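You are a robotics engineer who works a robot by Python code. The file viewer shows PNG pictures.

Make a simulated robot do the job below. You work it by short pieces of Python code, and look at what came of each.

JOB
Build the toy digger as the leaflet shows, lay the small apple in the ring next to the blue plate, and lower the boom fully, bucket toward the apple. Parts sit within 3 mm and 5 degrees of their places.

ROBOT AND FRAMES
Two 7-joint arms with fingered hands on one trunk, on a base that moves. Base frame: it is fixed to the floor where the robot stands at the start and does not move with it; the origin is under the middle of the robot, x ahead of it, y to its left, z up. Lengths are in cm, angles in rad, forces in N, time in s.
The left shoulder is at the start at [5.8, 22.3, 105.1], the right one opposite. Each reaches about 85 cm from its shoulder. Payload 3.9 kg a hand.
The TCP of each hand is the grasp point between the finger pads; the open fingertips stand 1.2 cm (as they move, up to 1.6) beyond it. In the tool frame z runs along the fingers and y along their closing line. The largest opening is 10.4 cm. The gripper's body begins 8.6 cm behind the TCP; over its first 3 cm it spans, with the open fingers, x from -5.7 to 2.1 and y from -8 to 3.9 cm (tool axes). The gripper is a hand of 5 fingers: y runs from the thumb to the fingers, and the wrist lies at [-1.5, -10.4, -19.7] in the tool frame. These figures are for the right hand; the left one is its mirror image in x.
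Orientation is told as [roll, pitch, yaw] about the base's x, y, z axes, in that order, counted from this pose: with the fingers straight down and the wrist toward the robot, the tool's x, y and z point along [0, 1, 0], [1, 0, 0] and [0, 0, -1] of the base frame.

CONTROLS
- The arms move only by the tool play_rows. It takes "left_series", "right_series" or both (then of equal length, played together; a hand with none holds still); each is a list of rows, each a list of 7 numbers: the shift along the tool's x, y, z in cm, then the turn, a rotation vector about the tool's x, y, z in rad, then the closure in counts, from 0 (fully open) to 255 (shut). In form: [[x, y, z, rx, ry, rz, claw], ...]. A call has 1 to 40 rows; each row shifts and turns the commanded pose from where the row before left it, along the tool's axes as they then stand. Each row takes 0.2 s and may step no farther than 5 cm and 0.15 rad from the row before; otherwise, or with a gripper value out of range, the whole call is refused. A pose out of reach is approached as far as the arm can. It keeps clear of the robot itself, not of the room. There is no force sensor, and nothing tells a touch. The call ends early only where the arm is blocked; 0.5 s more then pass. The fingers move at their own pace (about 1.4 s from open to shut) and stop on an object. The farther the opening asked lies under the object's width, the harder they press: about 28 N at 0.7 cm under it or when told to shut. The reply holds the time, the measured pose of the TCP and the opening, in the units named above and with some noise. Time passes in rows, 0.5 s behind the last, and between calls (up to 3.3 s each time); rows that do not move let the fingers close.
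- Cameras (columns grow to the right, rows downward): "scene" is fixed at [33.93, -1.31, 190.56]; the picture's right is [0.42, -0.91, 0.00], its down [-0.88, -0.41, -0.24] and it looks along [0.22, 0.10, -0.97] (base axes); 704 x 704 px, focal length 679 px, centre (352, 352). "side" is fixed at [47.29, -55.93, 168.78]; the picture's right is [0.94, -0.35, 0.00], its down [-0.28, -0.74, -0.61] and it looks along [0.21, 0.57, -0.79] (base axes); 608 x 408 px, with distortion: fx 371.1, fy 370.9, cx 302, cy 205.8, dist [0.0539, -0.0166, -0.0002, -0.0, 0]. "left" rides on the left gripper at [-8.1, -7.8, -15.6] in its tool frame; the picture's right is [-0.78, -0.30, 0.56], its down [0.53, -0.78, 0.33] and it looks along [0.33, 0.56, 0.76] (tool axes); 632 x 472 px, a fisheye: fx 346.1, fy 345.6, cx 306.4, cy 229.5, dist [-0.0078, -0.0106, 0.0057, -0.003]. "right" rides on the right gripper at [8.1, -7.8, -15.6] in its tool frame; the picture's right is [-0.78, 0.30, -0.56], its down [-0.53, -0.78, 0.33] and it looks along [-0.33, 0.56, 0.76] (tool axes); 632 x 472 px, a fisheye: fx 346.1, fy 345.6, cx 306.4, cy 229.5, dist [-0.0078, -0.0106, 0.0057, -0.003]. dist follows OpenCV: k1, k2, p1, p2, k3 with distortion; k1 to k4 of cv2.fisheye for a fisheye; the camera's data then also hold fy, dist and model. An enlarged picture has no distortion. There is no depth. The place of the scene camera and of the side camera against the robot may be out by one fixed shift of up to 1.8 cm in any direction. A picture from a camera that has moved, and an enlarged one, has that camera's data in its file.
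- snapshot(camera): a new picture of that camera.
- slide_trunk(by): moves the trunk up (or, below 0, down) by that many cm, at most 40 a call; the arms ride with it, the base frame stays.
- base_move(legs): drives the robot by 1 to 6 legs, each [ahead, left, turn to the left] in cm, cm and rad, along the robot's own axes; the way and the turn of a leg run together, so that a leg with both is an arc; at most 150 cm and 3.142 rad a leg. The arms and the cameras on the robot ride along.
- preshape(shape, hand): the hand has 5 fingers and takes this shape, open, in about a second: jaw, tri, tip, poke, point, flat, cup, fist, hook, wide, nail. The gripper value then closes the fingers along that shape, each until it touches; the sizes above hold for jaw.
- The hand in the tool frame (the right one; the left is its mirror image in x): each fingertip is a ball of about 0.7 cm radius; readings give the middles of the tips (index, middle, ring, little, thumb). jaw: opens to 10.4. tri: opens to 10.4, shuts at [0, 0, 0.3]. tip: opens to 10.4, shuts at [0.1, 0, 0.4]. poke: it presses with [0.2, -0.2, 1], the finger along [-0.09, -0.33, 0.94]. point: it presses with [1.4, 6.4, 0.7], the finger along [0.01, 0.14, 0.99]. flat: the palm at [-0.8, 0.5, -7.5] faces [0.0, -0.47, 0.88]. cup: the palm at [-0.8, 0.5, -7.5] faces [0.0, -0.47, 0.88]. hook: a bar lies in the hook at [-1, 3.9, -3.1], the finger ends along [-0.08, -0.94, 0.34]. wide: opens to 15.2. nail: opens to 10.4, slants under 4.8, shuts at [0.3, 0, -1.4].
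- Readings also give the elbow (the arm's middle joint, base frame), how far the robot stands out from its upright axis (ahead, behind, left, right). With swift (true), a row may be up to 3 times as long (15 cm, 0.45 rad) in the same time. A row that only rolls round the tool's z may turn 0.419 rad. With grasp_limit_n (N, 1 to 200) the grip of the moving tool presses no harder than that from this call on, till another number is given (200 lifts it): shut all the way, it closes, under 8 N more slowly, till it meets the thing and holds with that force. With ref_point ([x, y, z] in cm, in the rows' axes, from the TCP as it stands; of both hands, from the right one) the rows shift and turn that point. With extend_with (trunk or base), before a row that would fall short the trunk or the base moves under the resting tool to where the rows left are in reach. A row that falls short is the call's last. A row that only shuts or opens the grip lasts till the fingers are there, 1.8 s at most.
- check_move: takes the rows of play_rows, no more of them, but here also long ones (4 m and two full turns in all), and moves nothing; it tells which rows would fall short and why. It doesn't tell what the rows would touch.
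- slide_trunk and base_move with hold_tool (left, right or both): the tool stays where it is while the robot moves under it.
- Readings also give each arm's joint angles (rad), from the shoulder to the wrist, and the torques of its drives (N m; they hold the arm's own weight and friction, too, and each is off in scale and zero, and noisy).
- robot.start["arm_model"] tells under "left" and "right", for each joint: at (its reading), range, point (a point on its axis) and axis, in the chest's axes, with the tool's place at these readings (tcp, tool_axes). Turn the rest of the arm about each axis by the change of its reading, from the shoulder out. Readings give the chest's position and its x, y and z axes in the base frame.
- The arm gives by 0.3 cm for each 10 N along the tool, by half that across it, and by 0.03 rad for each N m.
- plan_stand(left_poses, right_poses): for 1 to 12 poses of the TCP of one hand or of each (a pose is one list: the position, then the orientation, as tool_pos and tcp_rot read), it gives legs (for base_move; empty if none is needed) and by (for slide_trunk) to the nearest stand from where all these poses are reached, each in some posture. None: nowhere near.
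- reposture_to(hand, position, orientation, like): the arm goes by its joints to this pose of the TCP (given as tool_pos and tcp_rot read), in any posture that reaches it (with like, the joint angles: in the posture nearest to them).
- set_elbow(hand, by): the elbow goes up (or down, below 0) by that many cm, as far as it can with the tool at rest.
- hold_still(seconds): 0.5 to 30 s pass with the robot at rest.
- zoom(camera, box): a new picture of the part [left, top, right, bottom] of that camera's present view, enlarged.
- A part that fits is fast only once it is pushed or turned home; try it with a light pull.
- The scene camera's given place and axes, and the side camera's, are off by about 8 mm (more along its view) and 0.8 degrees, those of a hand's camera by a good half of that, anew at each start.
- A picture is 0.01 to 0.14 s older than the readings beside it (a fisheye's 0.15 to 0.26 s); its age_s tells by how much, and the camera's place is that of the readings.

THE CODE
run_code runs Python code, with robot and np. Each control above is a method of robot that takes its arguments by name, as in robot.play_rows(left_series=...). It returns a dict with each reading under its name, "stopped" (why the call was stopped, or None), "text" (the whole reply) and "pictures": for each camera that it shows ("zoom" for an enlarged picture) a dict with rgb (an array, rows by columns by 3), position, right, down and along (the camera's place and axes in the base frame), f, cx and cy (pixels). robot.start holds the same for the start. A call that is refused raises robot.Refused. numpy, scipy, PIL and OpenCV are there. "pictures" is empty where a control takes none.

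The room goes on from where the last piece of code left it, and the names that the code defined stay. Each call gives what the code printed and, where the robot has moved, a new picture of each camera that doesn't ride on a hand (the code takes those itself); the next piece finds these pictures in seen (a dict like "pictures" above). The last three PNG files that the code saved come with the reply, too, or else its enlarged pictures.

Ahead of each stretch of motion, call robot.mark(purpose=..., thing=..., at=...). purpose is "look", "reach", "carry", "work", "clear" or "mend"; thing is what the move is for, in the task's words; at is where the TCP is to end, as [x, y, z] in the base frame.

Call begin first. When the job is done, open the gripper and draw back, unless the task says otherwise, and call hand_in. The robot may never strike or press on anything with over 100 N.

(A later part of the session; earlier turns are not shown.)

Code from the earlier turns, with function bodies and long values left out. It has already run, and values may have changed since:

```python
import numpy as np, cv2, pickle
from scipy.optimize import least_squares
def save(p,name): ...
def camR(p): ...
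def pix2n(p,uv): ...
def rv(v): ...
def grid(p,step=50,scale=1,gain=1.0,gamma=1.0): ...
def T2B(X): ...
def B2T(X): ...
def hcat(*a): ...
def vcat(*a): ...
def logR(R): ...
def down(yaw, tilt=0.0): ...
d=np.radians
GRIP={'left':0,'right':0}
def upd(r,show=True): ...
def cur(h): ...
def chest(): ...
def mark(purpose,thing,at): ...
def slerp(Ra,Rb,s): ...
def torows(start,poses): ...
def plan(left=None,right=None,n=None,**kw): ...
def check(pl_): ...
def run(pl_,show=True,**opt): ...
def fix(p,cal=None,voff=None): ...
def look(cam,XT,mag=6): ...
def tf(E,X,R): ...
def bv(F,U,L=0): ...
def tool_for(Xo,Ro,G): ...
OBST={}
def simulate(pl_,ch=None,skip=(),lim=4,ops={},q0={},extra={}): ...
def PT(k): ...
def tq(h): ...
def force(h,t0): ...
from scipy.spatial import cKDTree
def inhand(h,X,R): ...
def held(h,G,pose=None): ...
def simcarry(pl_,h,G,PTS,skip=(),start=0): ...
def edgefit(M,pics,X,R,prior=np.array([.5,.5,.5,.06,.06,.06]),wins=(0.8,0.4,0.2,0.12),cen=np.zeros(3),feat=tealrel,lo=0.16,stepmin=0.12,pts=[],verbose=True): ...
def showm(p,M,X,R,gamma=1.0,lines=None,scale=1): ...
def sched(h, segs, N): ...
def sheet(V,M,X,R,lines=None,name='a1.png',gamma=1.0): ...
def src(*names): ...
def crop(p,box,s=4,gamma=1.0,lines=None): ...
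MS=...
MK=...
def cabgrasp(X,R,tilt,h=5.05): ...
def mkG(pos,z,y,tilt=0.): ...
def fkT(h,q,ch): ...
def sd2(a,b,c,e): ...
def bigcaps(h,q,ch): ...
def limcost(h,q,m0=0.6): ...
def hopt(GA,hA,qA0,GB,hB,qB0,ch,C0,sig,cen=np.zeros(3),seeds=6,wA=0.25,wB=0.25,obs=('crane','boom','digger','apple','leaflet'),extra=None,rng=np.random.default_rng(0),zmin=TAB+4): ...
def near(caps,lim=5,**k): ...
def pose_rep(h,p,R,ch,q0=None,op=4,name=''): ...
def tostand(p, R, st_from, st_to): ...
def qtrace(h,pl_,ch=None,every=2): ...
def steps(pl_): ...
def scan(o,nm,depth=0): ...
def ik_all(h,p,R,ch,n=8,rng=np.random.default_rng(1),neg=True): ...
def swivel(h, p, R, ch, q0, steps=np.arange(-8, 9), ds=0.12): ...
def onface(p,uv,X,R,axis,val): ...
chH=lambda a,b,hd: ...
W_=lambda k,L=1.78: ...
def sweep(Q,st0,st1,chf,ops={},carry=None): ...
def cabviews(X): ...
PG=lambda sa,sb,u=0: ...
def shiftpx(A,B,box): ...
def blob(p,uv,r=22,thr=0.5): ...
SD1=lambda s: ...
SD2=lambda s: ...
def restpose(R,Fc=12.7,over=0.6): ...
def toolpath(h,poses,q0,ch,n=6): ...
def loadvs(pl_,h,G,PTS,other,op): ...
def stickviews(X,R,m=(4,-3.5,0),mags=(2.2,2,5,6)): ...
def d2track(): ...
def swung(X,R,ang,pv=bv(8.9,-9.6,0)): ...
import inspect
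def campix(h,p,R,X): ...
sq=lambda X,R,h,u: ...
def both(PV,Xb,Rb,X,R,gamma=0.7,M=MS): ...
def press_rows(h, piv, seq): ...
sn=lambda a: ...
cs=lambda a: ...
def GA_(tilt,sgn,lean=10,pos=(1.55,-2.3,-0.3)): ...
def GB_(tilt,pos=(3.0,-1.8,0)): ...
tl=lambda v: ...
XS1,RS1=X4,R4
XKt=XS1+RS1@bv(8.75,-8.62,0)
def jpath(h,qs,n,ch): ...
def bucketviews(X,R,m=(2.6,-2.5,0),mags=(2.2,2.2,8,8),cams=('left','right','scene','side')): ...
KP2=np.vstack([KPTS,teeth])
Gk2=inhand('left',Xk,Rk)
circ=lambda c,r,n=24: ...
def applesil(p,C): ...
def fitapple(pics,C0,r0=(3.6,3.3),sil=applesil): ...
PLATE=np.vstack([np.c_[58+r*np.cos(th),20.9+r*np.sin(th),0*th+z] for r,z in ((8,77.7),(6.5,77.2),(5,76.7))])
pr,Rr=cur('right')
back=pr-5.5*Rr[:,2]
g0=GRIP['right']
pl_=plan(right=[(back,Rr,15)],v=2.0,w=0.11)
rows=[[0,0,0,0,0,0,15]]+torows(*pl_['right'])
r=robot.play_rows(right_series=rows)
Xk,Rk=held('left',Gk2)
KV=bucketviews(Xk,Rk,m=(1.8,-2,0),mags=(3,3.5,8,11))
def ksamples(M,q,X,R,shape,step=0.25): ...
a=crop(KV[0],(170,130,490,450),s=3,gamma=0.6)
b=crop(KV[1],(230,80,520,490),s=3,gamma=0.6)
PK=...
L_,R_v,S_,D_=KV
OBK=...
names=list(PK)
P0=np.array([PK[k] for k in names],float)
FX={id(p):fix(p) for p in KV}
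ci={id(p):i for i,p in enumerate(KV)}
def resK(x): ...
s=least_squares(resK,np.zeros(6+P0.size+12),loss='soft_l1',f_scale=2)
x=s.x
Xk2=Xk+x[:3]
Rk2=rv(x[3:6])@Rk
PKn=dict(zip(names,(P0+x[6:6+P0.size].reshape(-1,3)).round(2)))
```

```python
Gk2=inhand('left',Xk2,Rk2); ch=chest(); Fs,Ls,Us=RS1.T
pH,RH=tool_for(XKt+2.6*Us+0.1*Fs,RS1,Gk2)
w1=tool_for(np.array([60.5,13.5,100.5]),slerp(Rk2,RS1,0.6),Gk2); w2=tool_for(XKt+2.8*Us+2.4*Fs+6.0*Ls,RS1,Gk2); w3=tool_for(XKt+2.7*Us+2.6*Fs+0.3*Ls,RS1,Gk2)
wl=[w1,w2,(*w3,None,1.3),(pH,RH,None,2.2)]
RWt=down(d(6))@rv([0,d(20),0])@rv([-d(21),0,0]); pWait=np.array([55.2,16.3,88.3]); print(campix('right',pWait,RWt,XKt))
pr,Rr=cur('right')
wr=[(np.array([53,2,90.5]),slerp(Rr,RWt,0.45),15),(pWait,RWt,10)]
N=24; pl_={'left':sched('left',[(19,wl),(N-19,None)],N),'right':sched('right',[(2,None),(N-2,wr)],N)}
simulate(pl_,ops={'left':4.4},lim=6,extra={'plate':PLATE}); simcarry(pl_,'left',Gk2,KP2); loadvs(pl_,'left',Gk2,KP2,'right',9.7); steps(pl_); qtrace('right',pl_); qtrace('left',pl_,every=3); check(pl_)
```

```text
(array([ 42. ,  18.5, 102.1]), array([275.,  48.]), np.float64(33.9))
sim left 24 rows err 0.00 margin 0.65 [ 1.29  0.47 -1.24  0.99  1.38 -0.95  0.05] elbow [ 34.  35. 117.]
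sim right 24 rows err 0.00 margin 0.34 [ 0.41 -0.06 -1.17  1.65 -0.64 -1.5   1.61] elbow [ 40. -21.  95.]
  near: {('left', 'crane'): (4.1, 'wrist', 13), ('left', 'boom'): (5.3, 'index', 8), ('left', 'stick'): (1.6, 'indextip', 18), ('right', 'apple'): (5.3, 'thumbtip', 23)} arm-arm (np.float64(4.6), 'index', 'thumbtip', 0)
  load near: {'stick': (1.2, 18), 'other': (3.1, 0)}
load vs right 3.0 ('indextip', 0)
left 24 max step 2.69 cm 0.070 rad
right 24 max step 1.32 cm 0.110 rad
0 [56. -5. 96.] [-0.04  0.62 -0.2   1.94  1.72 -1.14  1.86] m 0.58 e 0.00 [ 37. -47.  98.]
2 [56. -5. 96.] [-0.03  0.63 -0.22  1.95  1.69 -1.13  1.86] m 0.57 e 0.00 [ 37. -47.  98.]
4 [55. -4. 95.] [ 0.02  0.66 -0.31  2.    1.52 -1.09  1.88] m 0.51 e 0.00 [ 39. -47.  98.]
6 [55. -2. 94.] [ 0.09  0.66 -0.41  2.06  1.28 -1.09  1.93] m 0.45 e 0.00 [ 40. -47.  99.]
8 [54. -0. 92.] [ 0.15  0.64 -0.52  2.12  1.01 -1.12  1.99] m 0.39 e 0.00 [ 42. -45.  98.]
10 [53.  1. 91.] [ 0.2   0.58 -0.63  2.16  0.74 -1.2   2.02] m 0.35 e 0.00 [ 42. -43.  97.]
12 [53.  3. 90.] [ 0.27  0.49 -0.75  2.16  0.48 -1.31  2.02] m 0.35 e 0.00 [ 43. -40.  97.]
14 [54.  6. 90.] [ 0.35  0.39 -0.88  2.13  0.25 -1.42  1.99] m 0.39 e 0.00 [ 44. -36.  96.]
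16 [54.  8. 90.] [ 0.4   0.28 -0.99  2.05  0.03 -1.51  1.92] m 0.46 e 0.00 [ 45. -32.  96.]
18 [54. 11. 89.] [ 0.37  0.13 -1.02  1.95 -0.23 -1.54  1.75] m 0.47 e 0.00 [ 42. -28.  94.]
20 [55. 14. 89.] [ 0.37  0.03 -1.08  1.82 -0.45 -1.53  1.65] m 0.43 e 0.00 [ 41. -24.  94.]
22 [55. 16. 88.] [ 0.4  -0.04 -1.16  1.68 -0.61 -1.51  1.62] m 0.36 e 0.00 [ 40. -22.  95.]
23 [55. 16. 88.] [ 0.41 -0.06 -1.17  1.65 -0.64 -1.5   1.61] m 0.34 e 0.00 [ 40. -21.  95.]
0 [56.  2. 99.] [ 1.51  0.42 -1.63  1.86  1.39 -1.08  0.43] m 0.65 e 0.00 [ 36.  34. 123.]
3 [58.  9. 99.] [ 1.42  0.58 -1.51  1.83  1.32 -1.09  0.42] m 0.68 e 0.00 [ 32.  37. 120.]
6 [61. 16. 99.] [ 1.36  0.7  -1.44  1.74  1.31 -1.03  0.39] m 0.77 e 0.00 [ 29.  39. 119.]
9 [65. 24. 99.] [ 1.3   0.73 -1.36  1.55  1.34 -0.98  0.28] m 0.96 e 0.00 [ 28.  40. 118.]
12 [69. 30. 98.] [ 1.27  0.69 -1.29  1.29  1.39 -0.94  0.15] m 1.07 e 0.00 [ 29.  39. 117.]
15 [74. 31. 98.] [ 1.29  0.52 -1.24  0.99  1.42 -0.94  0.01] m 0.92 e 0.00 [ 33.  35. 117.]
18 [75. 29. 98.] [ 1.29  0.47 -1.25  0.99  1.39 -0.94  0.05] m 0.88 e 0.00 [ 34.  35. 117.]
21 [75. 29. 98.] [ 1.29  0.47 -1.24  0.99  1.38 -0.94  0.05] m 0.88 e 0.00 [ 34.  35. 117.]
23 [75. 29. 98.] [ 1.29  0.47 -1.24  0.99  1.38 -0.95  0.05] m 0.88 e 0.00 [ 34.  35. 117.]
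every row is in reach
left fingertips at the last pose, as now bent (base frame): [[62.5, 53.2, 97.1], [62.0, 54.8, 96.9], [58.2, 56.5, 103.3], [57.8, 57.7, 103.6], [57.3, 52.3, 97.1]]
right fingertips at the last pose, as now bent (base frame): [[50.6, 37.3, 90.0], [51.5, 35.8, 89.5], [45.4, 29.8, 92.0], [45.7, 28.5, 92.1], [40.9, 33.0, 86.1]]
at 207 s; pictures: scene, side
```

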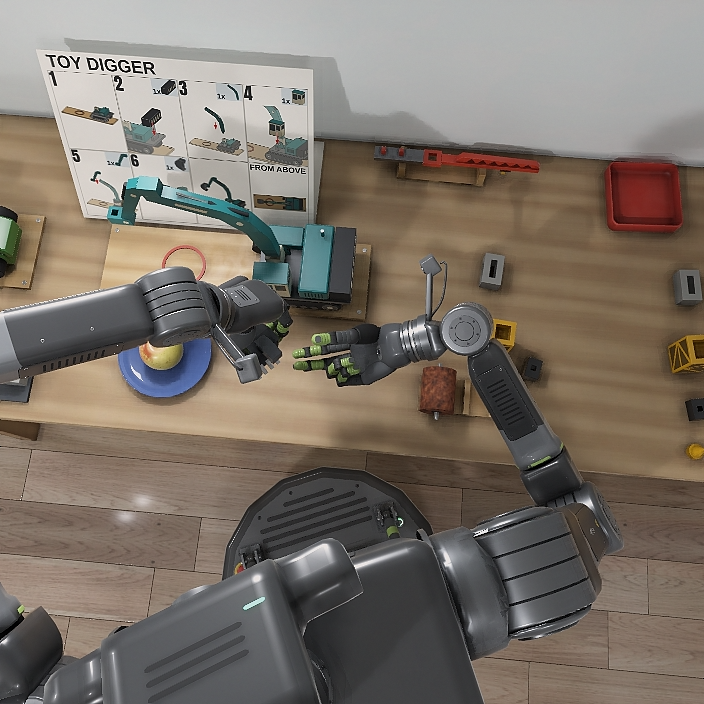

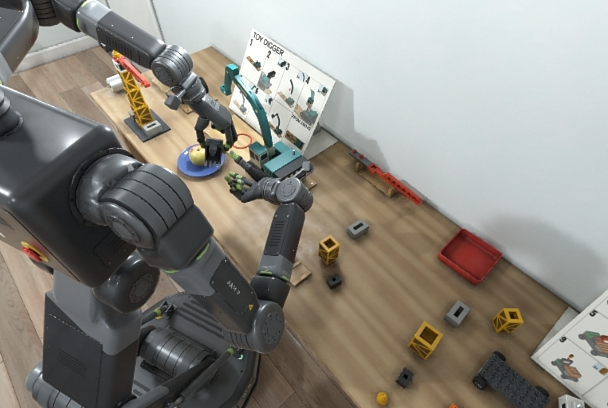

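```python
w1=tool_for(np.array([62,14,101.5]),slerp(Rk2,RS1,0.7),Gk2); w2=tool_for(XKt+3.6*Us+2.3*Fs+4.8*Ls,RS1,Gk2); w3=tool_for(XKt+2.8*Us+2.5*Fs+0.2*Ls,RS1,Gk2)
wl=[w1,w2,(*w3,None,1.4),(pH,RH,None,2.2)]
pl_={'left':sched('left',[(20,wl),(N-20,None)],N),'right':sched('right',[(2,None),(N-2,wr)],N)}
simulate(pl_,ops={'left':4.4},lim=6,extra={'plate':PLATE}); simcarry(pl_,'left',Gk2,KP2); steps(pl_)
lo=min(cKDTree(OBST['stick']).query(held('left',Gk2,(p,R))[0]+KP2@held('left',Gk2,(p,R))[1].T)[0].min() for p,R,_ in pl_['left'][1]); print(lo)
assert lo>1.0
mark('carry','bucket',tool_for(XKt,RS1,Gk2)[0])
run(pl_)
Xk,Rk=held('left',Gk2); print('rel',RS1.T@(Xk-XKt),np.degrees(logR(RS1.T@Rk)))
HV=[look(c,XKt+0.8*Us+0.5*Fs,m) for c,m in (('left',4.5),('right',7),('scene',11),('side',14))]
def both2(PV,Xs_,Rs_,X,R,gamma=0.65,name='a1.png'):
    ims=[]
    for p in PV:
        q=fix(p); cam=Rs_.T@(B2T(q['position'])-Xs_)
        ln=tf([(a,b) for a,b,n1,n2 in MS[1] if (cam-a)@n1>0 or (cam-a)@n2>0],Xs_,Rs_)+sq(Xs_+Rs_@bv(8.75,-8.62,0),Rs_,0.5,0)
        ims.append(showm(p,MK,X,R,lines=ln,gamma=gamma))
    save(vcat(hcat(ims[0],ims[1]),hcat(ims[2],ims[3])),name)
both2(HV,XS1,RS1,Xk,Rk)
```

```text
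sim left 24 rows err 0.00 margin 0.65 [ 1.29  0.47 -1.24  0.99  1.38 -0.95  0.05] elbow [ 34.  35. 117.]
sim right 24 rows err 0.00 margin 0.34 [ 0.41 -0.06 -1.17  1.65 -0.64 -1.5   1.61] elbow [ 40. -21.  95.]
  near: {('left', 'crane'): (4.6, 'fore', 14), ('left', 'boom'): (4.1, 'index', 9), ('left', 'stick'): (1.6, 'indextip', 19), ('right', 'apple'): (5.3, 'thumbtip', 23)} arm-arm (np.float64(4.6), 'index', 'thumbtip', 0)
  load near: {'stick': (1.2, 19), 'other': (3.0, 0)}
left 24 max step 2.50 cm 0.072 rad
right 24 max step 1.32 cm 0.110 rad
1.230489827434384
t 212.8 base [20.246 -9.986  0.391] chest [ 17.451 -10.522 124.6  ]
  left [74.684 29.212 97.26 ] y [ 0.999 -0.036 -0.012] z [-0.018 -0.163 -0.987] open 3.4 q [ 1.58  0.48 -1.88  1.    1.88 -0.67  0.05]
  right [55.075 16.469 88.24 ] y [ 0.943 -0.029  0.332] z [ 0.32   0.354 -0.879] open 9.65 q [ 0.53 -0.02 -1.3   1.66 -0.52 -1.59  1.73]
  miss left [ 0.046  0.242 -0.309] [-0.001  0.006  0.003]
  miss right [-0.125  0.169 -0.06 ] [ 0.     0.005 -0.005]
rel [ 0.359 -0.052  2.307] [0.339 0.095 0.175]
at 213 s; pictures: scene, side, a1.png
```

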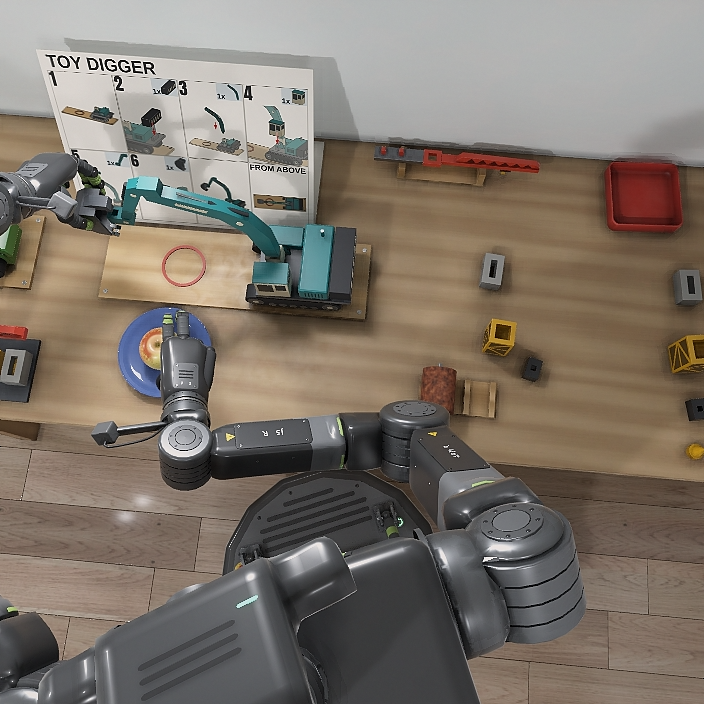

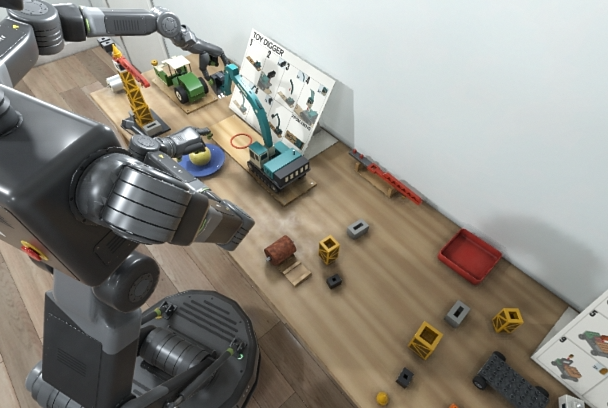

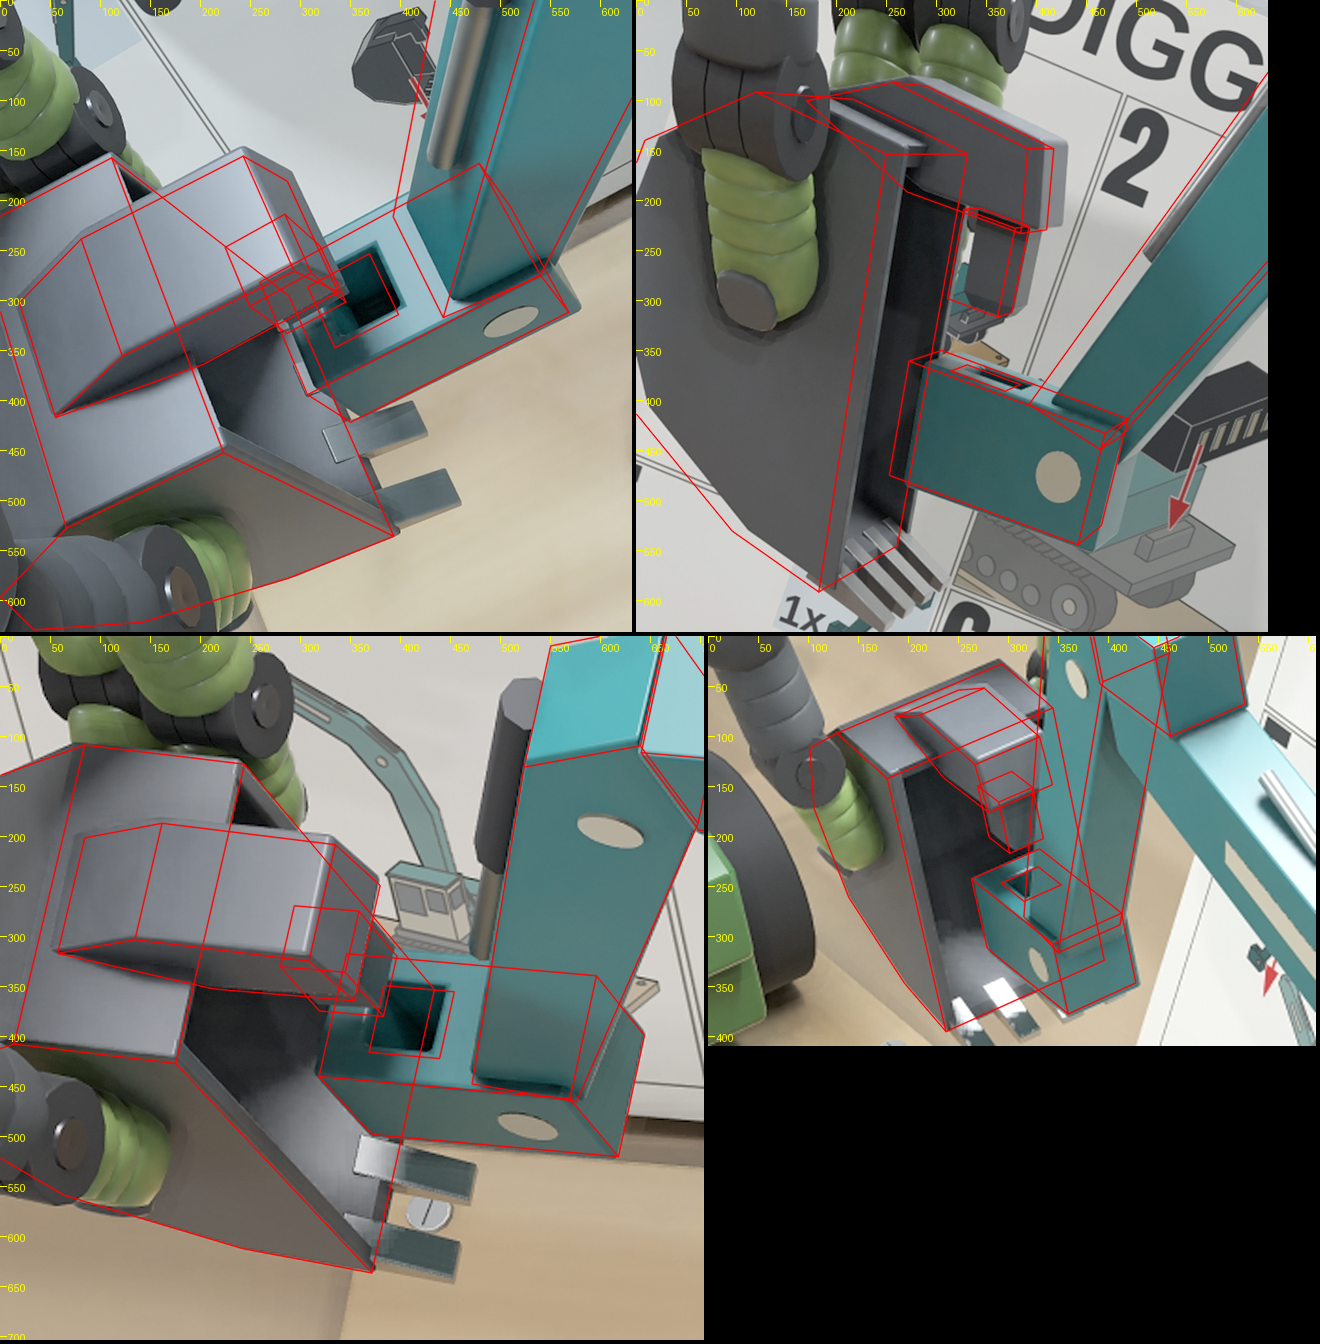

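```python
save(hcat(crop(HV[0],(190,130,590,550),s=2.4,gamma=0.65),crop(HV[1],(170,120,520,600),s=2.4,gamma=0.6)),'a1.png')
save(hcat(crop(HV[2],(160,110,660,650),s=2,gamma=0.65),crop(HV[3],(170,40,450,400),s=3,gamma=0.6)),'a2.png')
```

```text
at 213 s; pictures: a1.png, a2.png
```

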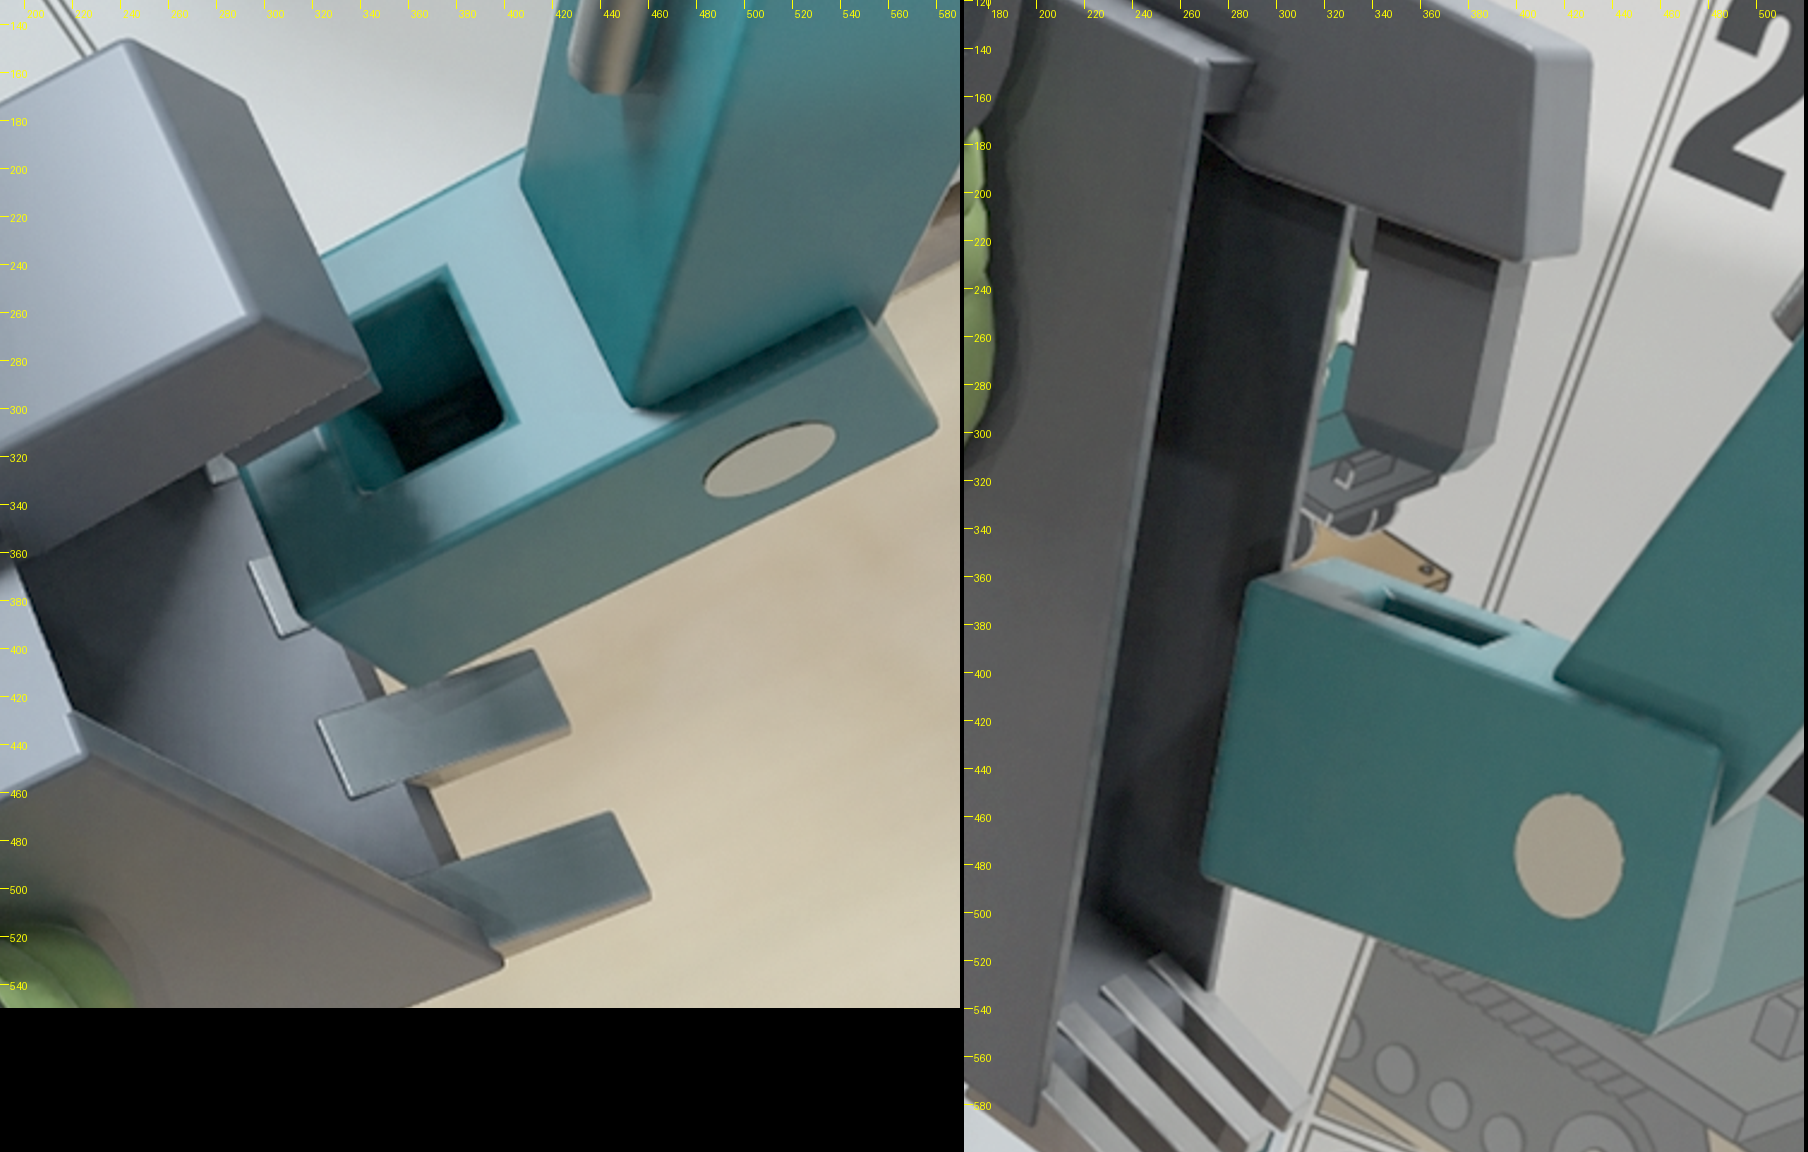

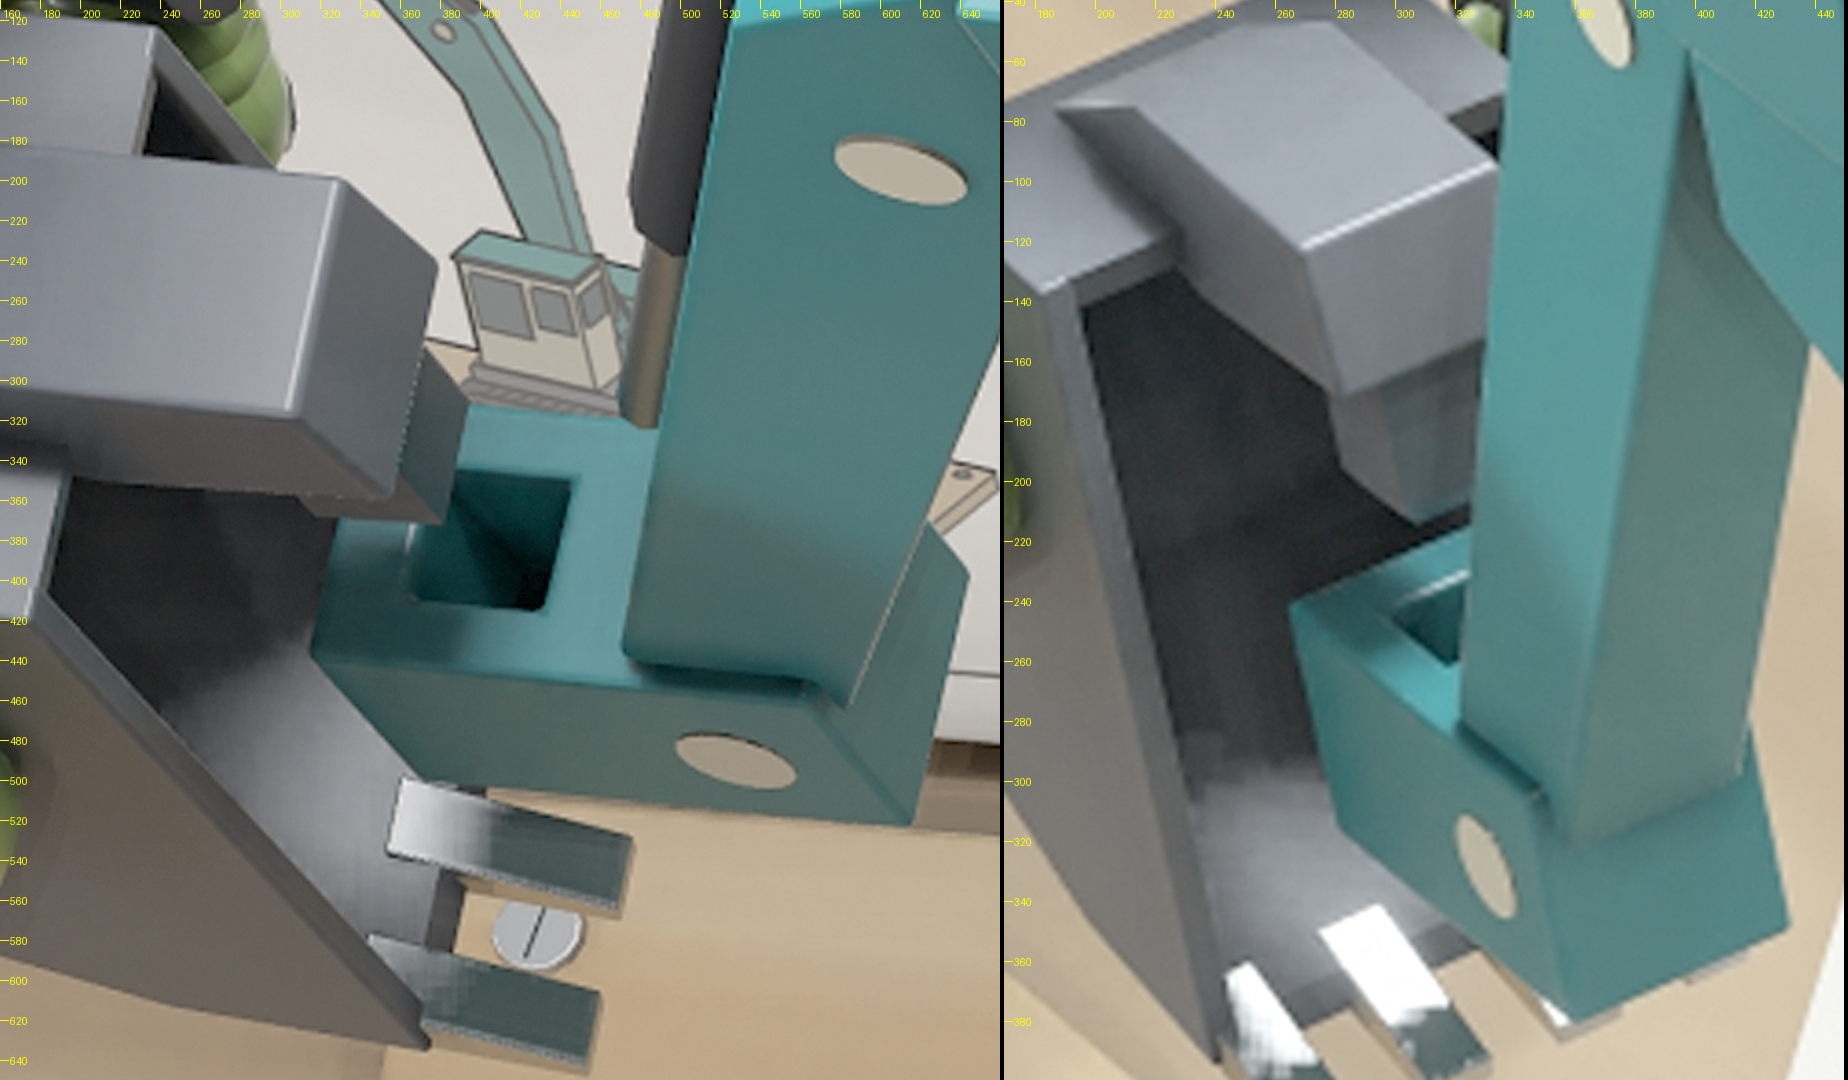

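```python
cv=[((190,130),2.4,0),((170,120),2.4,964),((160,110),2,0),((170,40),3,1004)]
U_=lambda i,xy:np.array([cv[i][0][0]+(xy[0]-cv[i][2])/cv[i][1]-0.3,cv[i][0][1]+xy[1]/cv[i][1]-0.3])
KO=[(0,'brt',-1,(128,37)),(0,'brt',1,(256,315)),(0,'brb',-1,(246,100)),(0,'brb',1,(368,373)),(0,'s0',1,(87,757)),(0,'s6',1,(506,967)),(0,'pgr',1,(382,390)),(0,'pgf',1,(240,466)),
(1,'brt',1,(1535,48)),(1,'brt',-1,(1593,50)),(1,'brb',1,(1522,263)),(1,'brb',-1,(1580,253)),(1,'s0',1,(1202,62)),(1,'s6',1,(1032,1128)),(1,'pgf',1,(1345,410)),(1,'pgr',1,(1462,452)),(1,'pgr',-1,(1496,440)),
(2,'brt',-1,(342,177)),(2,'brt',1,(297,416)),(2,'brb',-1,(440,265)),(2,'brb',1,(391,499)),(2,'s0',-1,(155,27)),(2,'s0',1,(30,622)),(2,'s6',1,(432,1050)),(2,'pgr',-1,(470,403)),(2,'pgr',1,(444,524)),(2,'pgf',1,(316,516)),
(3,'brt',1,(1303,248)),(3,'brb',1,(1341,396)),(3,'s0',1,(1043,293)),(3,'s6',1,(1217,1065)),(3,'bfr',1,(1054,106)),(3,'bcr',1,(1137,108)),(3,'pgr',1,(1413,523)),(3,'pgf',1,(1341,465))]
SO=[(0,'hr',-1,(446,264)),(0,'hr',1,(520,424)),(0,'hf',1,(362,497)),(0,'tf',1,(303,617)),(0,'br',1,(940,429)),(0,'dot',1,(770,460)),
(1,'tf',1,(1250,582)),(1,'tf',-1,(1335,556)),(1,'bf',1,(1200,872)),(1,'br',1,(1652,1036)),(1,'tr',1,(1722,746)),(1,'hf',1,(1345,599)),(1,'hf',-1,(1392,590)),(1,'hr',1,(1480,647)),(1,'hr',-1,(1525,632)),(1,'dot',1,(1569,856)),
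(2,'hr',-1,(582,475)),(2,'hr',1,(546,616)),(2,'hf',1,(404,602)),(2,'tf',1,(310,656)),(2,'br',1,(913,826)),(2,'br',-1,(970,575)),(2,'tr',1,(805,698)),(2,'dot',1,(736,760)),
(3,'tf',1,(1289,605)),(3,'bf',1,(1338,828)),(3,'br',1,(1574,1024)),(3,'br',-1,(1790,927)),(3,'tr',1,(1530,797)),(3,'dot',1,(1485,866)),(3,'hf',1,(1387,612))]
FX=[fix(p) for p in HV]; g0=np.array([1.08,-2.45,-1.85,.92,.55,-1.55,-.95])
def spts(g): return {'hr':(-g[4],0,g[4]),'hf':(g[4],0,g[4]),'tf':(g[0],0,g[3]),'bf':(g[0],g[2],g[3]),'br':(g[1],g[2],g[3]),'tr':(g[1],0,g[3]),'dot':(g[5],g[6],g[3]+.02)}
def resJ(x):
    Xa,Ra=Xk+x[:3],rv(x[3:6])@Rk; Xb,Rb=XKt+x[6:9],rv(x[9:12])@RS1; S=spts(g0+x[12:19]); co=x[19:].reshape(4,3); r=[]
    for O,X,R,P in ((KO,Xa,Ra,PKn),(SO,Xb,Rb,S)):
        for i,k,s,xy in O:
            q=FX[i]; f,u,l=P[k]; n=pix2n(q,U_(i,xy))[0]; dv=(T2B(X+co[i]+R@bv(f,u,l*s))-q['position'])@camR(q); r+=list((dv-n*(dv@n))/0.025)
    return np.r_[r,x[3:6]/d(1),x[9:12]/d(0.6),x[12:19]/0.1,co.ravel()/0.12]
s=least_squares(resJ,np.zeros(31),loss='soft_l1',f_scale=2); x=s.x
Xa,Ra=Xk+x[:3],rv(x[3:6])@Rk; Xhole,Rhole=XKt+x[6:9],rv(x[9:12])@RS1; gS=g0+x[12:19]
print('bucket',x[:3],np.degrees(x[3:6]),'hole',x[6:9],np.degrees(x[9:12]),gS); print(x[19:].reshape(4,3))
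print('rel',Rhole.T@(Xa-Xhole),np.degrees(logR(Rhole.T@Ra)),'peg tip',Rhole.T@(Xa+Ra@bv(0,-1.4,0)-Xhole))
print(np.linalg.norm(s.fun[:3*(len(KO)+len(SO))].reshape(-1,3),axis=1).round(1))
```

```text
bucket [-0.031 -0.159  0.174] [-0.068  0.206  0.631] hole [-0.02  -0.159  0.156] [-0.497  0.768 -0.585] [ 1.089 -2.421 -1.947  0.975  0.512 -1.546 -1.001]
[[-0.001  0.007  0.058]
 [-0.08  -0.127 -0.019]
 [ 0.044  0.137 -0.023]
 [ 0.034 -0.013 -0.015]]
rel [ 0.336 -0.007  2.329] [-0.268 -0.35   1.363] peg tip [ 0.345 -0.013  0.929]
[1.2 0.1 1.8 1.9 1.5 0.7 1.  0.8 0.4 0.8 0.5 1.  0.8 1.8 0.7 1.7 1.9 1.4 3.  1.1 1.4 0.4 1.3 2.5 1.1 1.  1.1 1.2 1.7 0.4 0.4 0.5 1.4 2.3 1.5 2.  0.6 2.  1.1
 1.7 1.2 1.4 0.8 0.4 1.3 1.  0.6 1.7 0.5 1.7 0.7 1.9 2.6 2.1 1.6 1.  1.2 1.7 1.6 0.7 0.7 0.9 0.9 0.4 1.9 1.6]
at 213 s; pictures: none, as the robot has not moved
```

```python
Gk2=inhand('left',Xa,Ra); Fh,Lh,Uh=Rhole.T; t0=tq('left')
HVpre=HV; preK=look('right',XKt+0.3*Us-0.8*Fs,7)
ro=Rhole@d(np.array([0.2,0.3,-1.1]))
seq=[(-0.19*Fh-0.2*Uh,ro/2),(-0.15*Fh-0.25*Uh,ro/2)]+[(-0.3*Uh,[0,0,0])]*2+[(-0.35*Uh,[0,0,0])]*2
pl_=press_rows('left',Xa,seq); run(pl_); print('force',force('left',t0))
Xk,Rk=held('left',Gk2); print('rel',Rhole.T@(Xk-Xhole))
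postK=look('right',XKt+0.3*Us-0.8*Fs,7); print('stick shift px',shiftpx(preK,postK,(330,350,460,470)))
save(hcat(grid(postK,gamma=0.6),grid(look('left',XKt+0.3*Us,4.5),gamma=0.65),grid(look('scene',XKt+0.3*Us,11),gamma=0.65)),'a1.png')
```

```text
t 214.4 base [20.246 -9.986  0.393] chest [ 17.442 -10.519 124.6  ]
  left [74.693 28.494 95.65 ] y [ 0.999 -0.053 -0.007] z [-0.016 -0.172 -0.985] open 3.37 q [ 1.54  0.47 -1.86  0.98  1.9  -0.66  0.  ]
  right [55.063 16.494 88.24 ] y [ 0.943 -0.029  0.332] z [ 0.32   0.354 -0.879] open 9.65 q [ 0.53 -0.02 -1.3   1.66 -0.52 -1.59  1.73]
  miss left [-0.019 -0.273  0.136] [-0.004 -0.007  0.002]
force [1.266 0.033 2.204]
rel [-0.28   0.005  0.711]
stick shift px [-10.89  -5.11   0.76]
at 214 s; pictures: scene, side, a1.png
```

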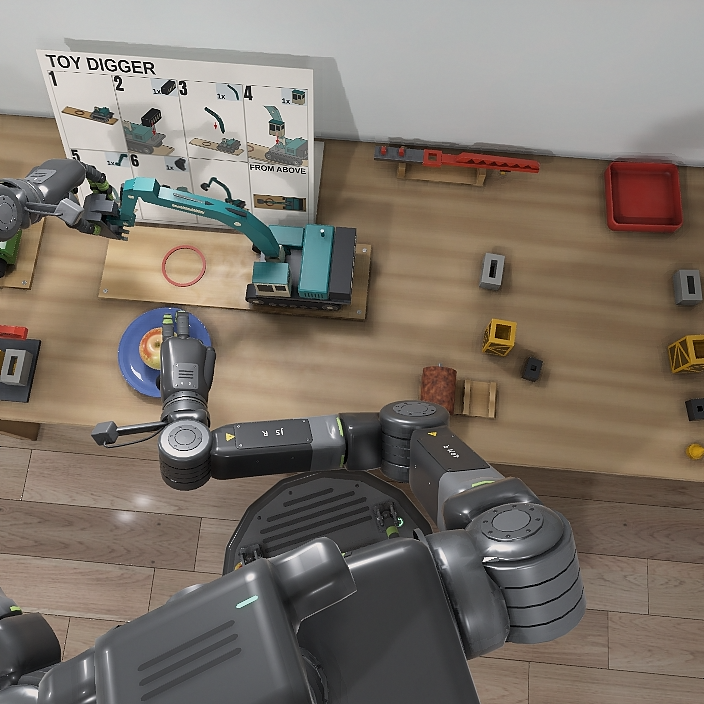

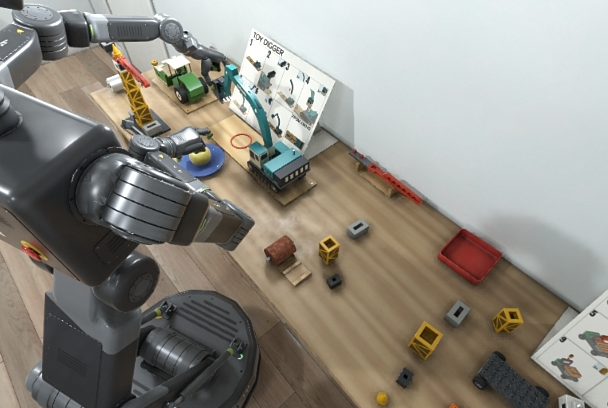

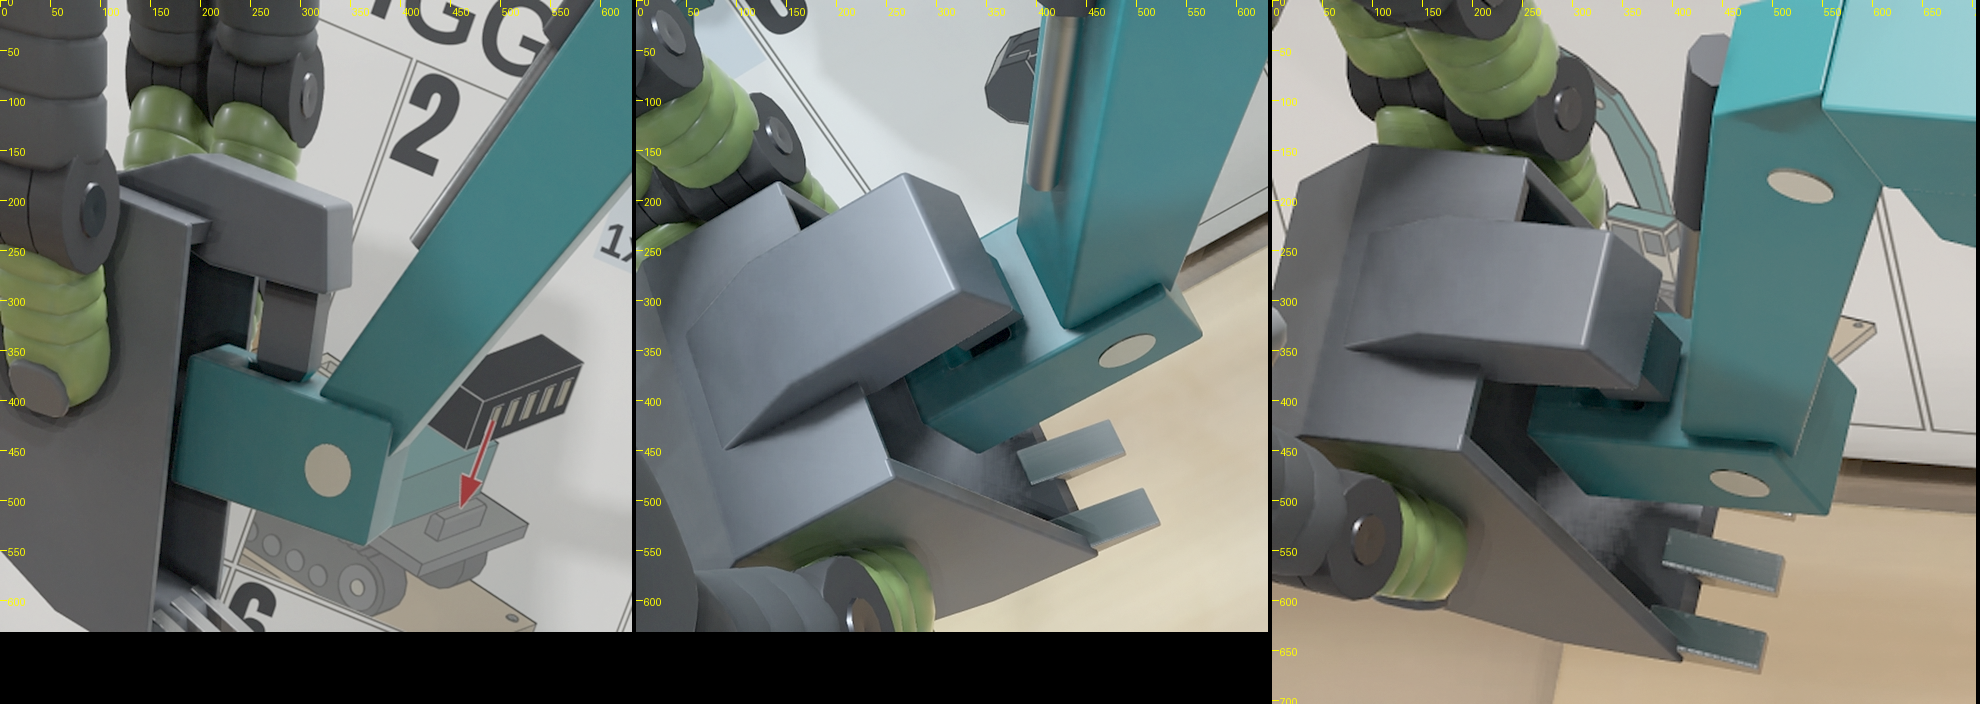

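```python
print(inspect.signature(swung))
PIV=np.array([74.2,2.75,84.6]); ax=RS1[:,1]
def hinge(X,R,ang): Rr=rv(ax*ang); return PIV+Rr@(X-PIV),Rr@R
XS2,RS2=hinge(XS1,RS1,d(1.7))
V=stickviews(XS2,RS2,m=(3.5,-4,0),mags=(2.0,3,6,7))
Xs0,Rs0=edgefit(MS,HVpre,XS1,RS1,cen=bv(7,-8,0),wins=(0.4,0.2,0.12),prior=np.array([.5,.5,.5,.004,.004,.004]))
HV=[look(c,XKt+0.8*Us+0.5*Fs,m) for c,m in (('left',4.5),('right',7),('scene',11),('side',14))]
Xs1,Rs1=edgefit(MS,HV,*hinge(Xs0,Rs0,d(1.7)),cen=bv(7,-8,0),wins=(0.4,0.2,0.12),prior=np.array([.5,.5,.5,.004,.004,.004]))
h0=Xs0+Rs0@bv(8.75,-8.62,0); h1=Xs1+Rs1@bv(8.75,-8.62,0); print('hole moved',h1-h0,np.degrees(logR(Rs1@Rs0.T)))
X5,R5=edgefit(MS,V,XS2,RS2,cen=bv(4,-3.5,0),wins=(0.5,0.3,0.2,0.12)); print(X5-XS1,np.degrees(logR(R5@RS1.T)))
both2(HV,Xs1,Rs1,Xk,Rk)
```

```text
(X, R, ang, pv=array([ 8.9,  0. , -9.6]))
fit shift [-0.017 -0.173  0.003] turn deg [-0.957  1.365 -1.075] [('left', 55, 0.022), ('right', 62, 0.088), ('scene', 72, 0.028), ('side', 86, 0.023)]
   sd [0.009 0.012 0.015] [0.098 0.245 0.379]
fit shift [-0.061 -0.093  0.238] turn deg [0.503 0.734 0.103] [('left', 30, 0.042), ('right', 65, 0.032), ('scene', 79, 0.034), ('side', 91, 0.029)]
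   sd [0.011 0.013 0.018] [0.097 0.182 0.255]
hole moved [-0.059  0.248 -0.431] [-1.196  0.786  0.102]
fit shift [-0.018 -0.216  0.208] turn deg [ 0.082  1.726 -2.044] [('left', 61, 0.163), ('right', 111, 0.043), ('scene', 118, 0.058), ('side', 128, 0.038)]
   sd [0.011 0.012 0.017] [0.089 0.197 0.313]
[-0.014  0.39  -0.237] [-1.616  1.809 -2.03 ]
at 214 s; pictures: a1.png
```

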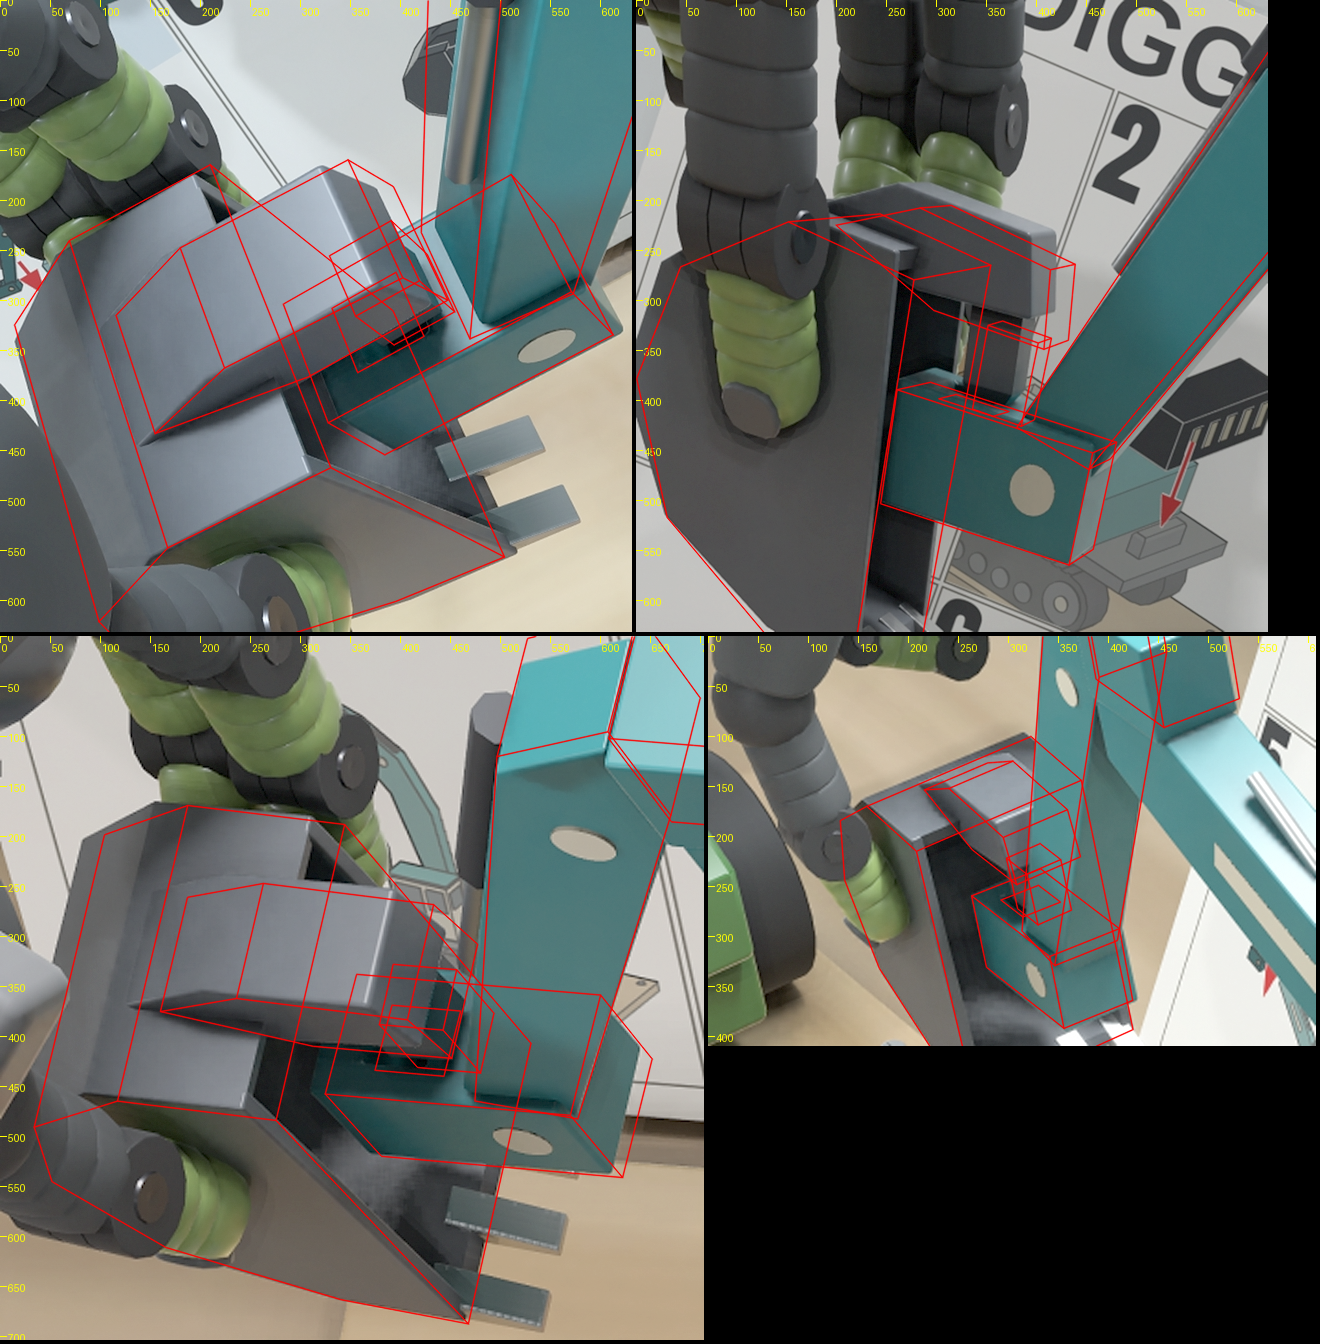

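```python
mark('mend','bucket',cur('left')[0]+np.array([0,0.5,0.6]))
seq=[(0.4*Uh+0.05*Fh,[0,0,0]),(0.35*Uh+0.25*Fh,[0,0,0]),(-0.1*Uh+0.18*Fh,[0,0,0])]
pl_=press_rows('left',Xk,seq); run(pl_); print('force',force('left',t0))
Xk,Rk=held('left',Gk2); print('rel',Rhole.T@(Xk-Xhole))
HV=[look(c,XKt+0.8*Us+0.5*Fs,m) for c,m in (('left',4.5),('right',7),('scene',11),('side',14))]
save(hcat(crop(HV[0],(190,130,590,550),s=2.4,gamma=0.65),crop(HV[1],(170,170,520,620),s=2.4,gamma=0.6)),'a1.png')
save(hcat(crop(HV[2],(160,150,660,690),s=2,gamma=0.65),crop(HV[3],(170,50,450,410),s=3,gamma=0.6)),'a2.png')
```

```text
t 215.5 base [20.246 -9.986  0.391] chest [ 17.461 -10.526 124.6  ]
  left [74.835 29.103 96.27 ] y [ 0.999 -0.053 -0.007] z [-0.016 -0.172 -0.985] open 3.36 q [ 1.54  0.47 -1.84  0.96  1.9  -0.68 -0.02]
  right [55.079 16.478 88.24 ] y [ 0.943 -0.029  0.332] z [ 0.32   0.354 -0.879] open 9.65 q [ 0.53 -0.02 -1.3   1.66 -0.52 -1.59  1.73]
  miss left [ 0.117  0.095 -0.003] [0. 0. 0.]
force [-0.065  0.051  0.855]
rel [ 0.3   -0.108  1.364]
at 215 s; pictures: scene, side, a1.png, a2.png
```

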